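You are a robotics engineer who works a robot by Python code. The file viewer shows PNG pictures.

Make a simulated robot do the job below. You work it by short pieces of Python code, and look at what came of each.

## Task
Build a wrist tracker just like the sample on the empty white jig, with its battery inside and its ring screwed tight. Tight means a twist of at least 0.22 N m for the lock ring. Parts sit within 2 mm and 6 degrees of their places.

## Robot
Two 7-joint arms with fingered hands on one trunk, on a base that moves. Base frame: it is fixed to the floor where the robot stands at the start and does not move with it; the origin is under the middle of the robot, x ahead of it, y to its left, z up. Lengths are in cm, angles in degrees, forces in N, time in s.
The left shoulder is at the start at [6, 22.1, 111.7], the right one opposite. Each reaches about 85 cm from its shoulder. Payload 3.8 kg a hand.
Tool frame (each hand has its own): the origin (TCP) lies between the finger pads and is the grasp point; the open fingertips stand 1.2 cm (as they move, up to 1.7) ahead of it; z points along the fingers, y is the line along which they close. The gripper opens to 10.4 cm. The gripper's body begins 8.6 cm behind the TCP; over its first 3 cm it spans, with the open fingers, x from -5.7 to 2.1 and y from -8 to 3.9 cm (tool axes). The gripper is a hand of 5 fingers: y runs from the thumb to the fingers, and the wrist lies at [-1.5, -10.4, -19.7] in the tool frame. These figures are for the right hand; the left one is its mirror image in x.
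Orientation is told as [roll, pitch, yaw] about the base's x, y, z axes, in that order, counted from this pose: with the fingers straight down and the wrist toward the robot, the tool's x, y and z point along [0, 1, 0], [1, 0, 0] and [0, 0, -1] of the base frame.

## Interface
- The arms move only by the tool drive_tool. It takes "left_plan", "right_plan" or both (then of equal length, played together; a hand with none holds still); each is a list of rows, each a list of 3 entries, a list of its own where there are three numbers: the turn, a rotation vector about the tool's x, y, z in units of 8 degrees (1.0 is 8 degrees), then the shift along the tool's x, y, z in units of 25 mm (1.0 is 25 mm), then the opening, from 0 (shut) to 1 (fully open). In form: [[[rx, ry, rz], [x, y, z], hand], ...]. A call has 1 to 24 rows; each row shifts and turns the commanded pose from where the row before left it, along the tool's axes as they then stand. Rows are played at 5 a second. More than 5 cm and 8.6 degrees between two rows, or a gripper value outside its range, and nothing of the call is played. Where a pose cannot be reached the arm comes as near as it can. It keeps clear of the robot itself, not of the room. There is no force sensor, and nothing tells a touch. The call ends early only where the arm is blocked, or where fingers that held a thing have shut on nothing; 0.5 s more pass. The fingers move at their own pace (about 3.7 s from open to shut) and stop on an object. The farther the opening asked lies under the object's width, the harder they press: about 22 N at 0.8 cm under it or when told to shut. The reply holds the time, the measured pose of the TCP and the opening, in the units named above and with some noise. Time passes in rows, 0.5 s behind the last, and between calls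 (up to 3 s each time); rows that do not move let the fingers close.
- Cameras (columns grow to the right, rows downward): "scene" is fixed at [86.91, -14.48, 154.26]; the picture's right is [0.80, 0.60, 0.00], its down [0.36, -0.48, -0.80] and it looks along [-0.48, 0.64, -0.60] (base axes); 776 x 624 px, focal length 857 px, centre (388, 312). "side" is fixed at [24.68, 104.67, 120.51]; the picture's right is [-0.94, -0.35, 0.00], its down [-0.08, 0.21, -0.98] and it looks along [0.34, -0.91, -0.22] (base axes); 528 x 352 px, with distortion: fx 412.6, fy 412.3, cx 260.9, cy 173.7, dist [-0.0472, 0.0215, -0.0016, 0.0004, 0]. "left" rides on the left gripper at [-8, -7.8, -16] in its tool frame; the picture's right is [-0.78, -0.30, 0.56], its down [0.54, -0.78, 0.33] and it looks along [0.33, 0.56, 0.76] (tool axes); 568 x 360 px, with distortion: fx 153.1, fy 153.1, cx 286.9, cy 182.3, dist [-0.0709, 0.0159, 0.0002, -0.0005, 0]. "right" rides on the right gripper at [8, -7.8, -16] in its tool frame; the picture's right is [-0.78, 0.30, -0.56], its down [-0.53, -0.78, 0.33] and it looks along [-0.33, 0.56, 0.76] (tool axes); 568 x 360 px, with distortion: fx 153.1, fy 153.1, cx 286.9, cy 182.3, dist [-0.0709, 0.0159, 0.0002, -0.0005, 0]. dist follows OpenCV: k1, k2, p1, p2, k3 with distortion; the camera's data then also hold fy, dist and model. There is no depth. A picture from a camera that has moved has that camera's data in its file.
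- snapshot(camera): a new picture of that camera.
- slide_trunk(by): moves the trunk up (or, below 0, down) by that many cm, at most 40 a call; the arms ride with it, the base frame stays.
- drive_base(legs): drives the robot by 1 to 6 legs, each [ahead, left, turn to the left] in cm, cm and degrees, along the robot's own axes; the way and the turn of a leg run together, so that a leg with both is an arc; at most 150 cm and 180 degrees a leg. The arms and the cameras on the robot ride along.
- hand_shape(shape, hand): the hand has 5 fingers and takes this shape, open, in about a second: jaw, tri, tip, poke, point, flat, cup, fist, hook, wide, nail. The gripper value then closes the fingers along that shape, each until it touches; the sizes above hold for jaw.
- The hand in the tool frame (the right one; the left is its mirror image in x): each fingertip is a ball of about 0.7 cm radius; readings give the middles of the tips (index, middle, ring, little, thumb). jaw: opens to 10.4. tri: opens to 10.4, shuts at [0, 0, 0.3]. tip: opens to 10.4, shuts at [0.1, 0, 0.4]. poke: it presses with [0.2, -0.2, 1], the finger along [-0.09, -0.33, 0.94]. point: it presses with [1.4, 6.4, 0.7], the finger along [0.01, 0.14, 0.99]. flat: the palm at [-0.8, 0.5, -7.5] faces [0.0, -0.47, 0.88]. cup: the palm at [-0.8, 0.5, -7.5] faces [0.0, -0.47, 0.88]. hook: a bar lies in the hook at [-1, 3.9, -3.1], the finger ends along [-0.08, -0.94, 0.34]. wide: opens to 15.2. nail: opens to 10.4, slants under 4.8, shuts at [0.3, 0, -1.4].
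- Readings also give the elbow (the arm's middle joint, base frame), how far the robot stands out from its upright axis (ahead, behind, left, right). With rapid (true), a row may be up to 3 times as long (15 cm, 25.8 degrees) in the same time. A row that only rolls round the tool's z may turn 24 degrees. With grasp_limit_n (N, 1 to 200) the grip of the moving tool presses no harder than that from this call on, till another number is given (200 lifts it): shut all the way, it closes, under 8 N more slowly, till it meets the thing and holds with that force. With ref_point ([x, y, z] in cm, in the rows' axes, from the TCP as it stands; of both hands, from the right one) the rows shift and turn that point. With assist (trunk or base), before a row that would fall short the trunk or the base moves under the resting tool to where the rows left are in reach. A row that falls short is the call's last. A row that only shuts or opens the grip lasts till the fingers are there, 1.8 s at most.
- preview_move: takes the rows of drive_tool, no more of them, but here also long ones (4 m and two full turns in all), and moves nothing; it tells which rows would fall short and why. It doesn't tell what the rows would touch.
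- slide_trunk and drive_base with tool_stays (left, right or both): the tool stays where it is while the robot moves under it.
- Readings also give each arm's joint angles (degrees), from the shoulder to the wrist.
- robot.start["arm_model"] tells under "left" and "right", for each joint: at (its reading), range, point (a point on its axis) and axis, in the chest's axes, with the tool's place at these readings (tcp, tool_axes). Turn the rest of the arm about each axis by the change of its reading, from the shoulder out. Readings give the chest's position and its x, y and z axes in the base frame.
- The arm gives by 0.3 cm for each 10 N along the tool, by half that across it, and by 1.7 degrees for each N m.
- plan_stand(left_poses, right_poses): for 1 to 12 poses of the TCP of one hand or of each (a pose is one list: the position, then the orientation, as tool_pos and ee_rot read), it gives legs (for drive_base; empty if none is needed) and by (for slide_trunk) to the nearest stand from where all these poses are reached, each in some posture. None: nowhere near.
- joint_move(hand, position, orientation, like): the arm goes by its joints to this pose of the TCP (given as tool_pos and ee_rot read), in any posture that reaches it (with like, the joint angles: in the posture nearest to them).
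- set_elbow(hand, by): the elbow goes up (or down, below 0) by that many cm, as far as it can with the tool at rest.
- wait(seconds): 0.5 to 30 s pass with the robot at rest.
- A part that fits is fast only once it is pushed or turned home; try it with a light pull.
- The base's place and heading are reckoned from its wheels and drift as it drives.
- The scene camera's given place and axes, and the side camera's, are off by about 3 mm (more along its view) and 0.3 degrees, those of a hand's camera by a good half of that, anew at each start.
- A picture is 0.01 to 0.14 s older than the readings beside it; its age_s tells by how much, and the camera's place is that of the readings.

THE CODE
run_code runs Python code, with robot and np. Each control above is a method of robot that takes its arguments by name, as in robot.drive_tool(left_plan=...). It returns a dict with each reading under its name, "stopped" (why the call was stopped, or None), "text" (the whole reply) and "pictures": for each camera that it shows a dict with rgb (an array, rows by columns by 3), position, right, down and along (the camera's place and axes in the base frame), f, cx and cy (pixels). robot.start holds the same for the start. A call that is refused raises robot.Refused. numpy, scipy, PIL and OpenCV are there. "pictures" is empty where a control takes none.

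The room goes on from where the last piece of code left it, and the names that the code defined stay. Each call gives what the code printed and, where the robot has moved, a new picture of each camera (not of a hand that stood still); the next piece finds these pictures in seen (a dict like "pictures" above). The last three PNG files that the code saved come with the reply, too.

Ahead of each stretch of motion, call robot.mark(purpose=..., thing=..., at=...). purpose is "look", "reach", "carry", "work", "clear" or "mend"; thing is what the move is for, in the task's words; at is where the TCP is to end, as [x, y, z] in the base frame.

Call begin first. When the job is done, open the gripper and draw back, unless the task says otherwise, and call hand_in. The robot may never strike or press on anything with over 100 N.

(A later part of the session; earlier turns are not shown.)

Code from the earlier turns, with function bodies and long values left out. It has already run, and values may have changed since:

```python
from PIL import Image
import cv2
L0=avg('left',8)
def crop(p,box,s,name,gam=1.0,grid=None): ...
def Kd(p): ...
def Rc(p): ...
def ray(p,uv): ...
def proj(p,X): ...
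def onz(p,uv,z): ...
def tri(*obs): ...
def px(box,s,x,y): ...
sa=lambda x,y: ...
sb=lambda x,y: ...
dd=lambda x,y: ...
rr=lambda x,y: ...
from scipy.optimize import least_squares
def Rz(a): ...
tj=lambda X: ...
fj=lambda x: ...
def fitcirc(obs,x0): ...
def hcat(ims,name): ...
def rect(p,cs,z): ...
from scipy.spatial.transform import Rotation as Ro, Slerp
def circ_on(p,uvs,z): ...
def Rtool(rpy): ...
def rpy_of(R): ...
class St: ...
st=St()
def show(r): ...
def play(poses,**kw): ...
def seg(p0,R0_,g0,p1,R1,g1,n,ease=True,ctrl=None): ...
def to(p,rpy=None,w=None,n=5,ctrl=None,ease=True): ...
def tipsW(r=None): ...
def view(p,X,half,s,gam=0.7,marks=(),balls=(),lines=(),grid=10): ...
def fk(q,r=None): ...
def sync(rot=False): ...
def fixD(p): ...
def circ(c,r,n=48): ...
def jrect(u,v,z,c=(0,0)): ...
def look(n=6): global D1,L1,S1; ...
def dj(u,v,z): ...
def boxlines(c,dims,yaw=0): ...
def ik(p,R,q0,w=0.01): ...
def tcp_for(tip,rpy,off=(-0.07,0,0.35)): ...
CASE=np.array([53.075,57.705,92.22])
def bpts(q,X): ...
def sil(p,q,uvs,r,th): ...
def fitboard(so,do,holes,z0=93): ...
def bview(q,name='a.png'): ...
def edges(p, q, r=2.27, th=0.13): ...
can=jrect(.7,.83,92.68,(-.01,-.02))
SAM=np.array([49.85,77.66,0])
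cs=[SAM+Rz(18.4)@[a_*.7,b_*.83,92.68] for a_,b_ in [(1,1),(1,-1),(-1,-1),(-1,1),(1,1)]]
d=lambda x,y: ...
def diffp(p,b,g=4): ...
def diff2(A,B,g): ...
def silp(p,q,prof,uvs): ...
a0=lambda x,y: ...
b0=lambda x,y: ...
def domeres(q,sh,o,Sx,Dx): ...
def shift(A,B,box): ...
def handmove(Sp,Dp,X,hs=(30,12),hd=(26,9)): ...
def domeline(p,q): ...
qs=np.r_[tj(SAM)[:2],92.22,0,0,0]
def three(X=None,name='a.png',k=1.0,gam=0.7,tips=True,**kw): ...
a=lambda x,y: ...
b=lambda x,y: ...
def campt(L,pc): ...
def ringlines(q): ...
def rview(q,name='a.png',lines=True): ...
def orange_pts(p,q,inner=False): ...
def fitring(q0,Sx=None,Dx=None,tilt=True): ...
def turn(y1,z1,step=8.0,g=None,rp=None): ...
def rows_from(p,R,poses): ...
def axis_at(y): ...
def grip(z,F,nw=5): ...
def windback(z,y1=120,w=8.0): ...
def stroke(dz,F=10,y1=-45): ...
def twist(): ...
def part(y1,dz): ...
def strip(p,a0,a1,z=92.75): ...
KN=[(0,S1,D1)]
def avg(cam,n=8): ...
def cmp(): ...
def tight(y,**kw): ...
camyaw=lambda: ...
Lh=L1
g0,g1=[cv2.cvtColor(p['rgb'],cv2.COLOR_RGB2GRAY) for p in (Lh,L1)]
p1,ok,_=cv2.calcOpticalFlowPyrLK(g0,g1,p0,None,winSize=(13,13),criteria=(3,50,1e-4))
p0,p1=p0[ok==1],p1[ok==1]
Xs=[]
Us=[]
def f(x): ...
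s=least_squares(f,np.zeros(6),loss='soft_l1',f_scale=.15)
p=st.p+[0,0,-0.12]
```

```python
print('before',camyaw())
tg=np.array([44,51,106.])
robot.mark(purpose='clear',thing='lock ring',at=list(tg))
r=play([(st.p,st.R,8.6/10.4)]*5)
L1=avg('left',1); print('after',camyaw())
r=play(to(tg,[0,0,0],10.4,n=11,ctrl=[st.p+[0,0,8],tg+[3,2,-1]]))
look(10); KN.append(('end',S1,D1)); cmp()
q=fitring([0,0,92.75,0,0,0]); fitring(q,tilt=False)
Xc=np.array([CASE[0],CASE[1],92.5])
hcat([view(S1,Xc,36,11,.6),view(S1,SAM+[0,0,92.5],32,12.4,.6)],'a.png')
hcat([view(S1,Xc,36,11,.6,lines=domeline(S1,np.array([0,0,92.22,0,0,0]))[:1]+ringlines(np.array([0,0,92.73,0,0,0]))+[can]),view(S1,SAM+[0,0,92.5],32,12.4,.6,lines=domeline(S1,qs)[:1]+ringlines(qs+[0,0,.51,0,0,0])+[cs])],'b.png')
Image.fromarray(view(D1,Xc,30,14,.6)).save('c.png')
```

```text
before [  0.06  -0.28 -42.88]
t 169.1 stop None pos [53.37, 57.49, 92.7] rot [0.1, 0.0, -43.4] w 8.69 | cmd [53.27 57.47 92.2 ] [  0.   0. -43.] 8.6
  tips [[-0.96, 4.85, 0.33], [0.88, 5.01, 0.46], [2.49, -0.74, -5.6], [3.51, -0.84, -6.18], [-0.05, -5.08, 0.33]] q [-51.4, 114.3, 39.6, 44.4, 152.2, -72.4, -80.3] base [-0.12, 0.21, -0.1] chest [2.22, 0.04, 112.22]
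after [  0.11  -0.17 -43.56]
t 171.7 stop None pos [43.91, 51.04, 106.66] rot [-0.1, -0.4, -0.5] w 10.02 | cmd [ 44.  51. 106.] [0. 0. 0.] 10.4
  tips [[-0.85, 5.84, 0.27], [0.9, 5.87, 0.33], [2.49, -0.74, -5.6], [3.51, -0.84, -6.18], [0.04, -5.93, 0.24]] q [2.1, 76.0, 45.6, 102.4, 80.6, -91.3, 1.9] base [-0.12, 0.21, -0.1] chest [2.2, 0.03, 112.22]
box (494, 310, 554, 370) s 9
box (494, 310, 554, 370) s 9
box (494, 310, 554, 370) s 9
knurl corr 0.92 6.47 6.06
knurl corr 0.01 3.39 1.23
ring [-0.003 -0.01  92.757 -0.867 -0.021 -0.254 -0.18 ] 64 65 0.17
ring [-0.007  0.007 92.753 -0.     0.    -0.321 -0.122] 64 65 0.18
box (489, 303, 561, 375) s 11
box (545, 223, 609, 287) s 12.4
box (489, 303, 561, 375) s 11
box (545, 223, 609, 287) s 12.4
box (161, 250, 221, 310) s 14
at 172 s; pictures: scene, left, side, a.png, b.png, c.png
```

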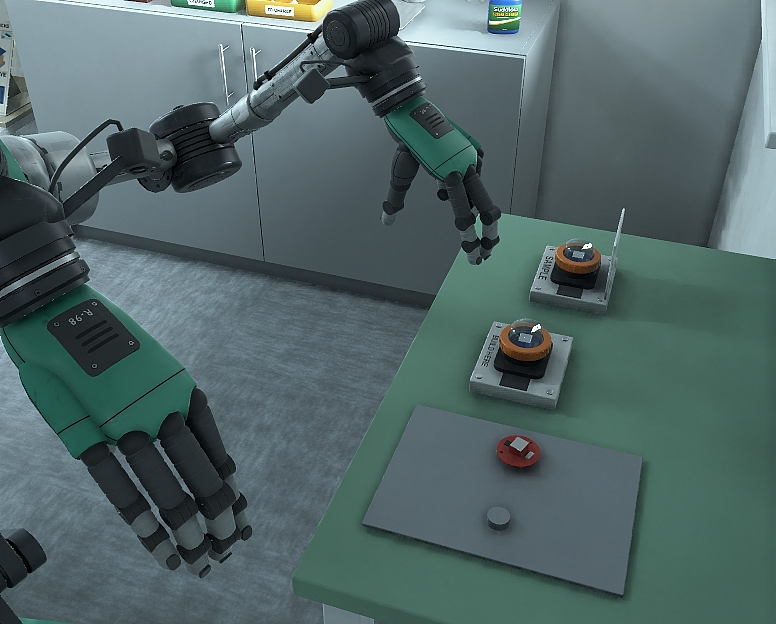

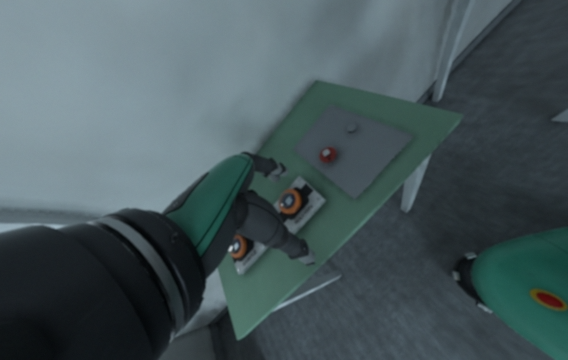

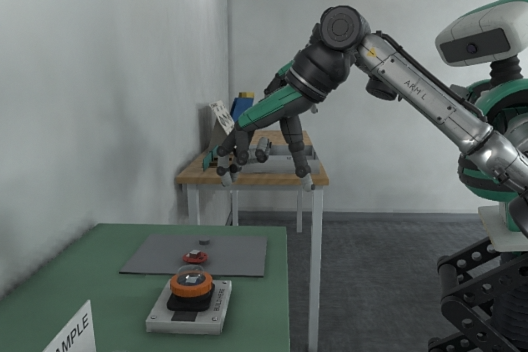

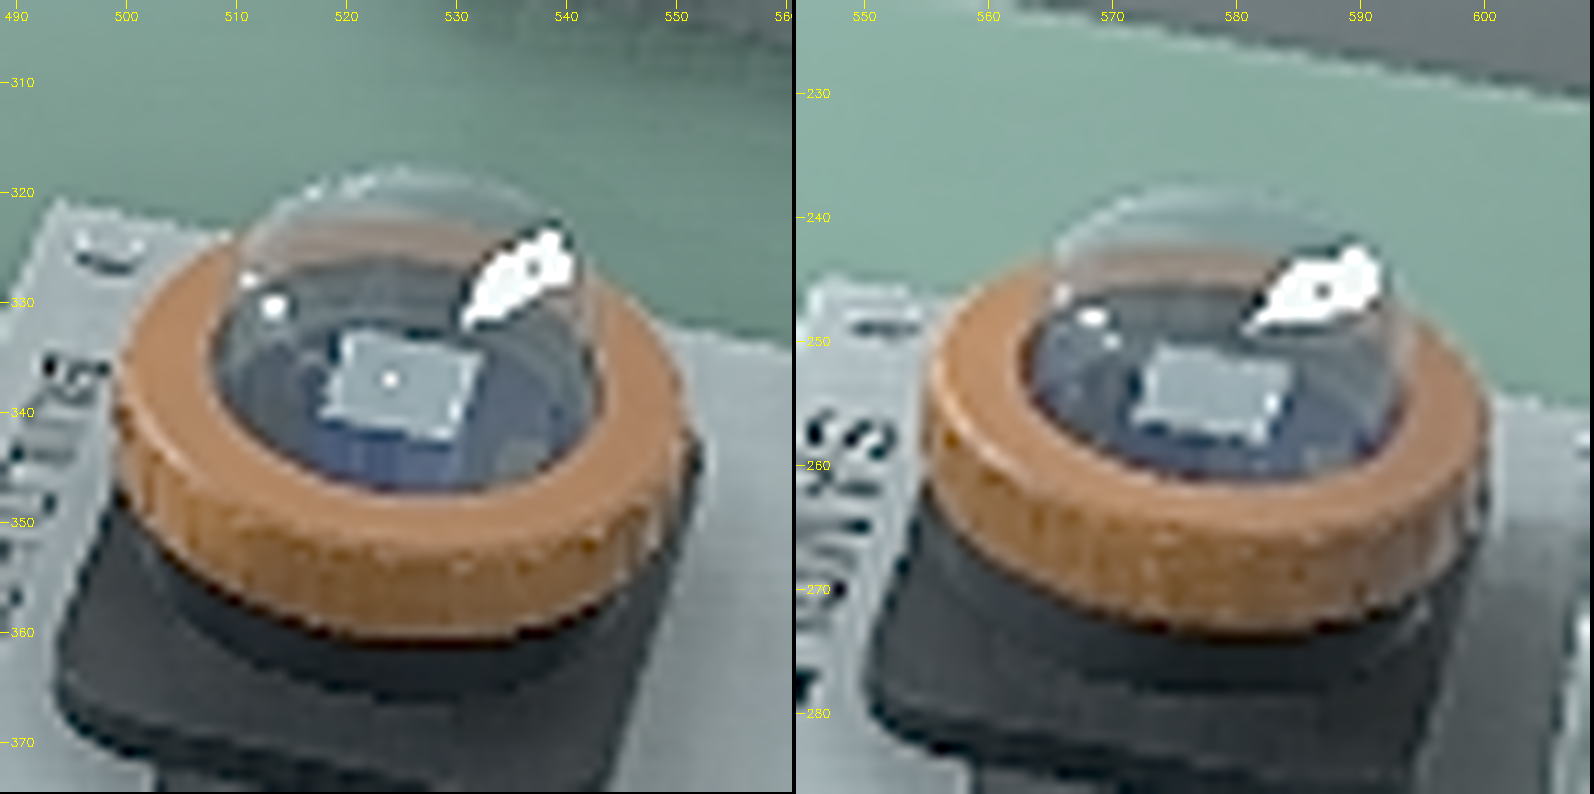

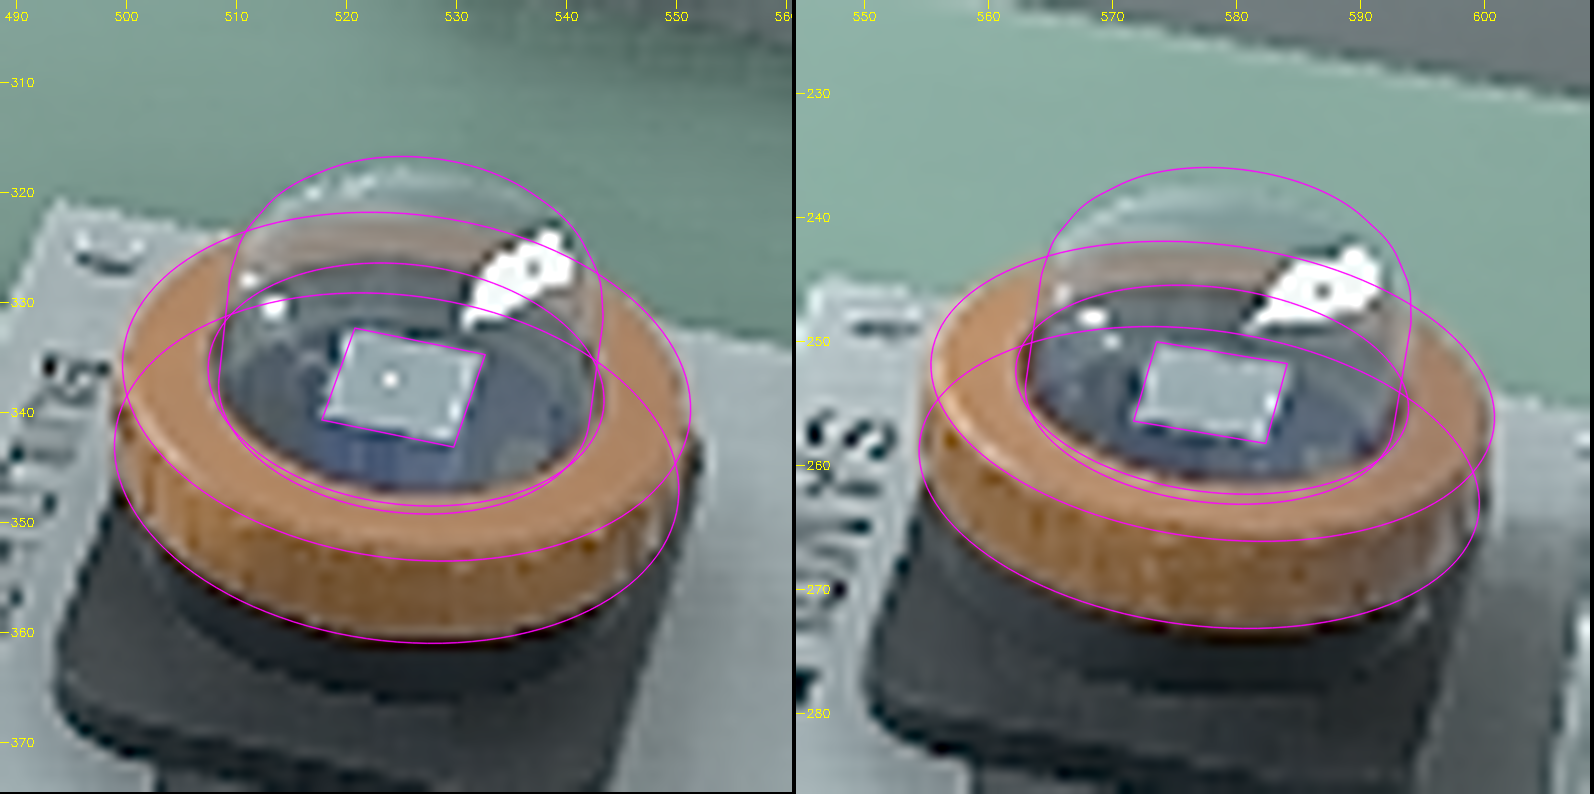

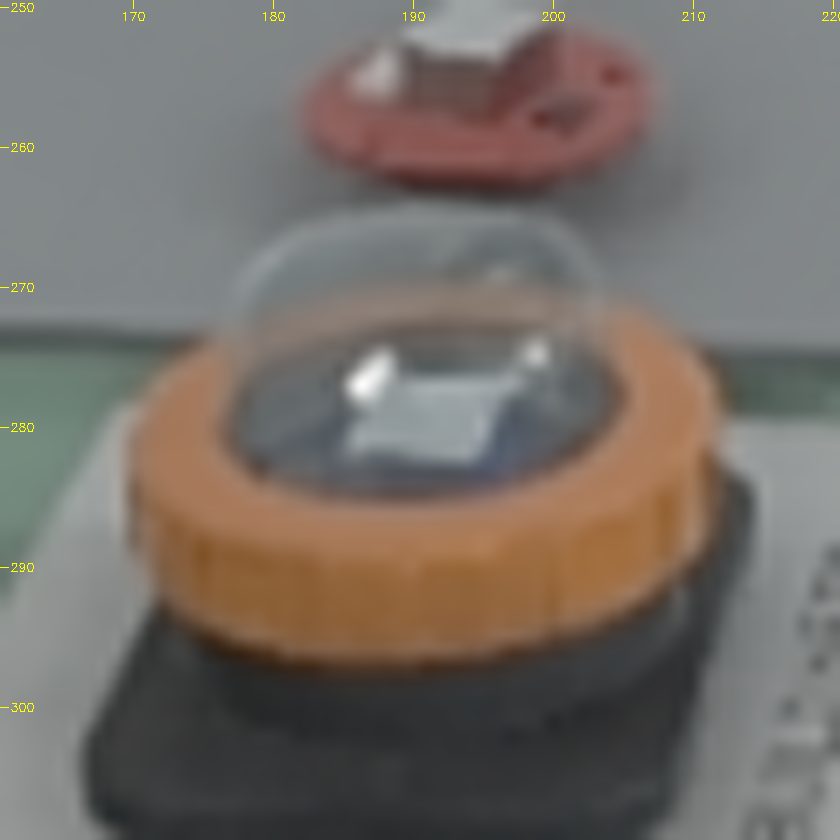

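Request:
hand_in()

```text
Handed in.
```

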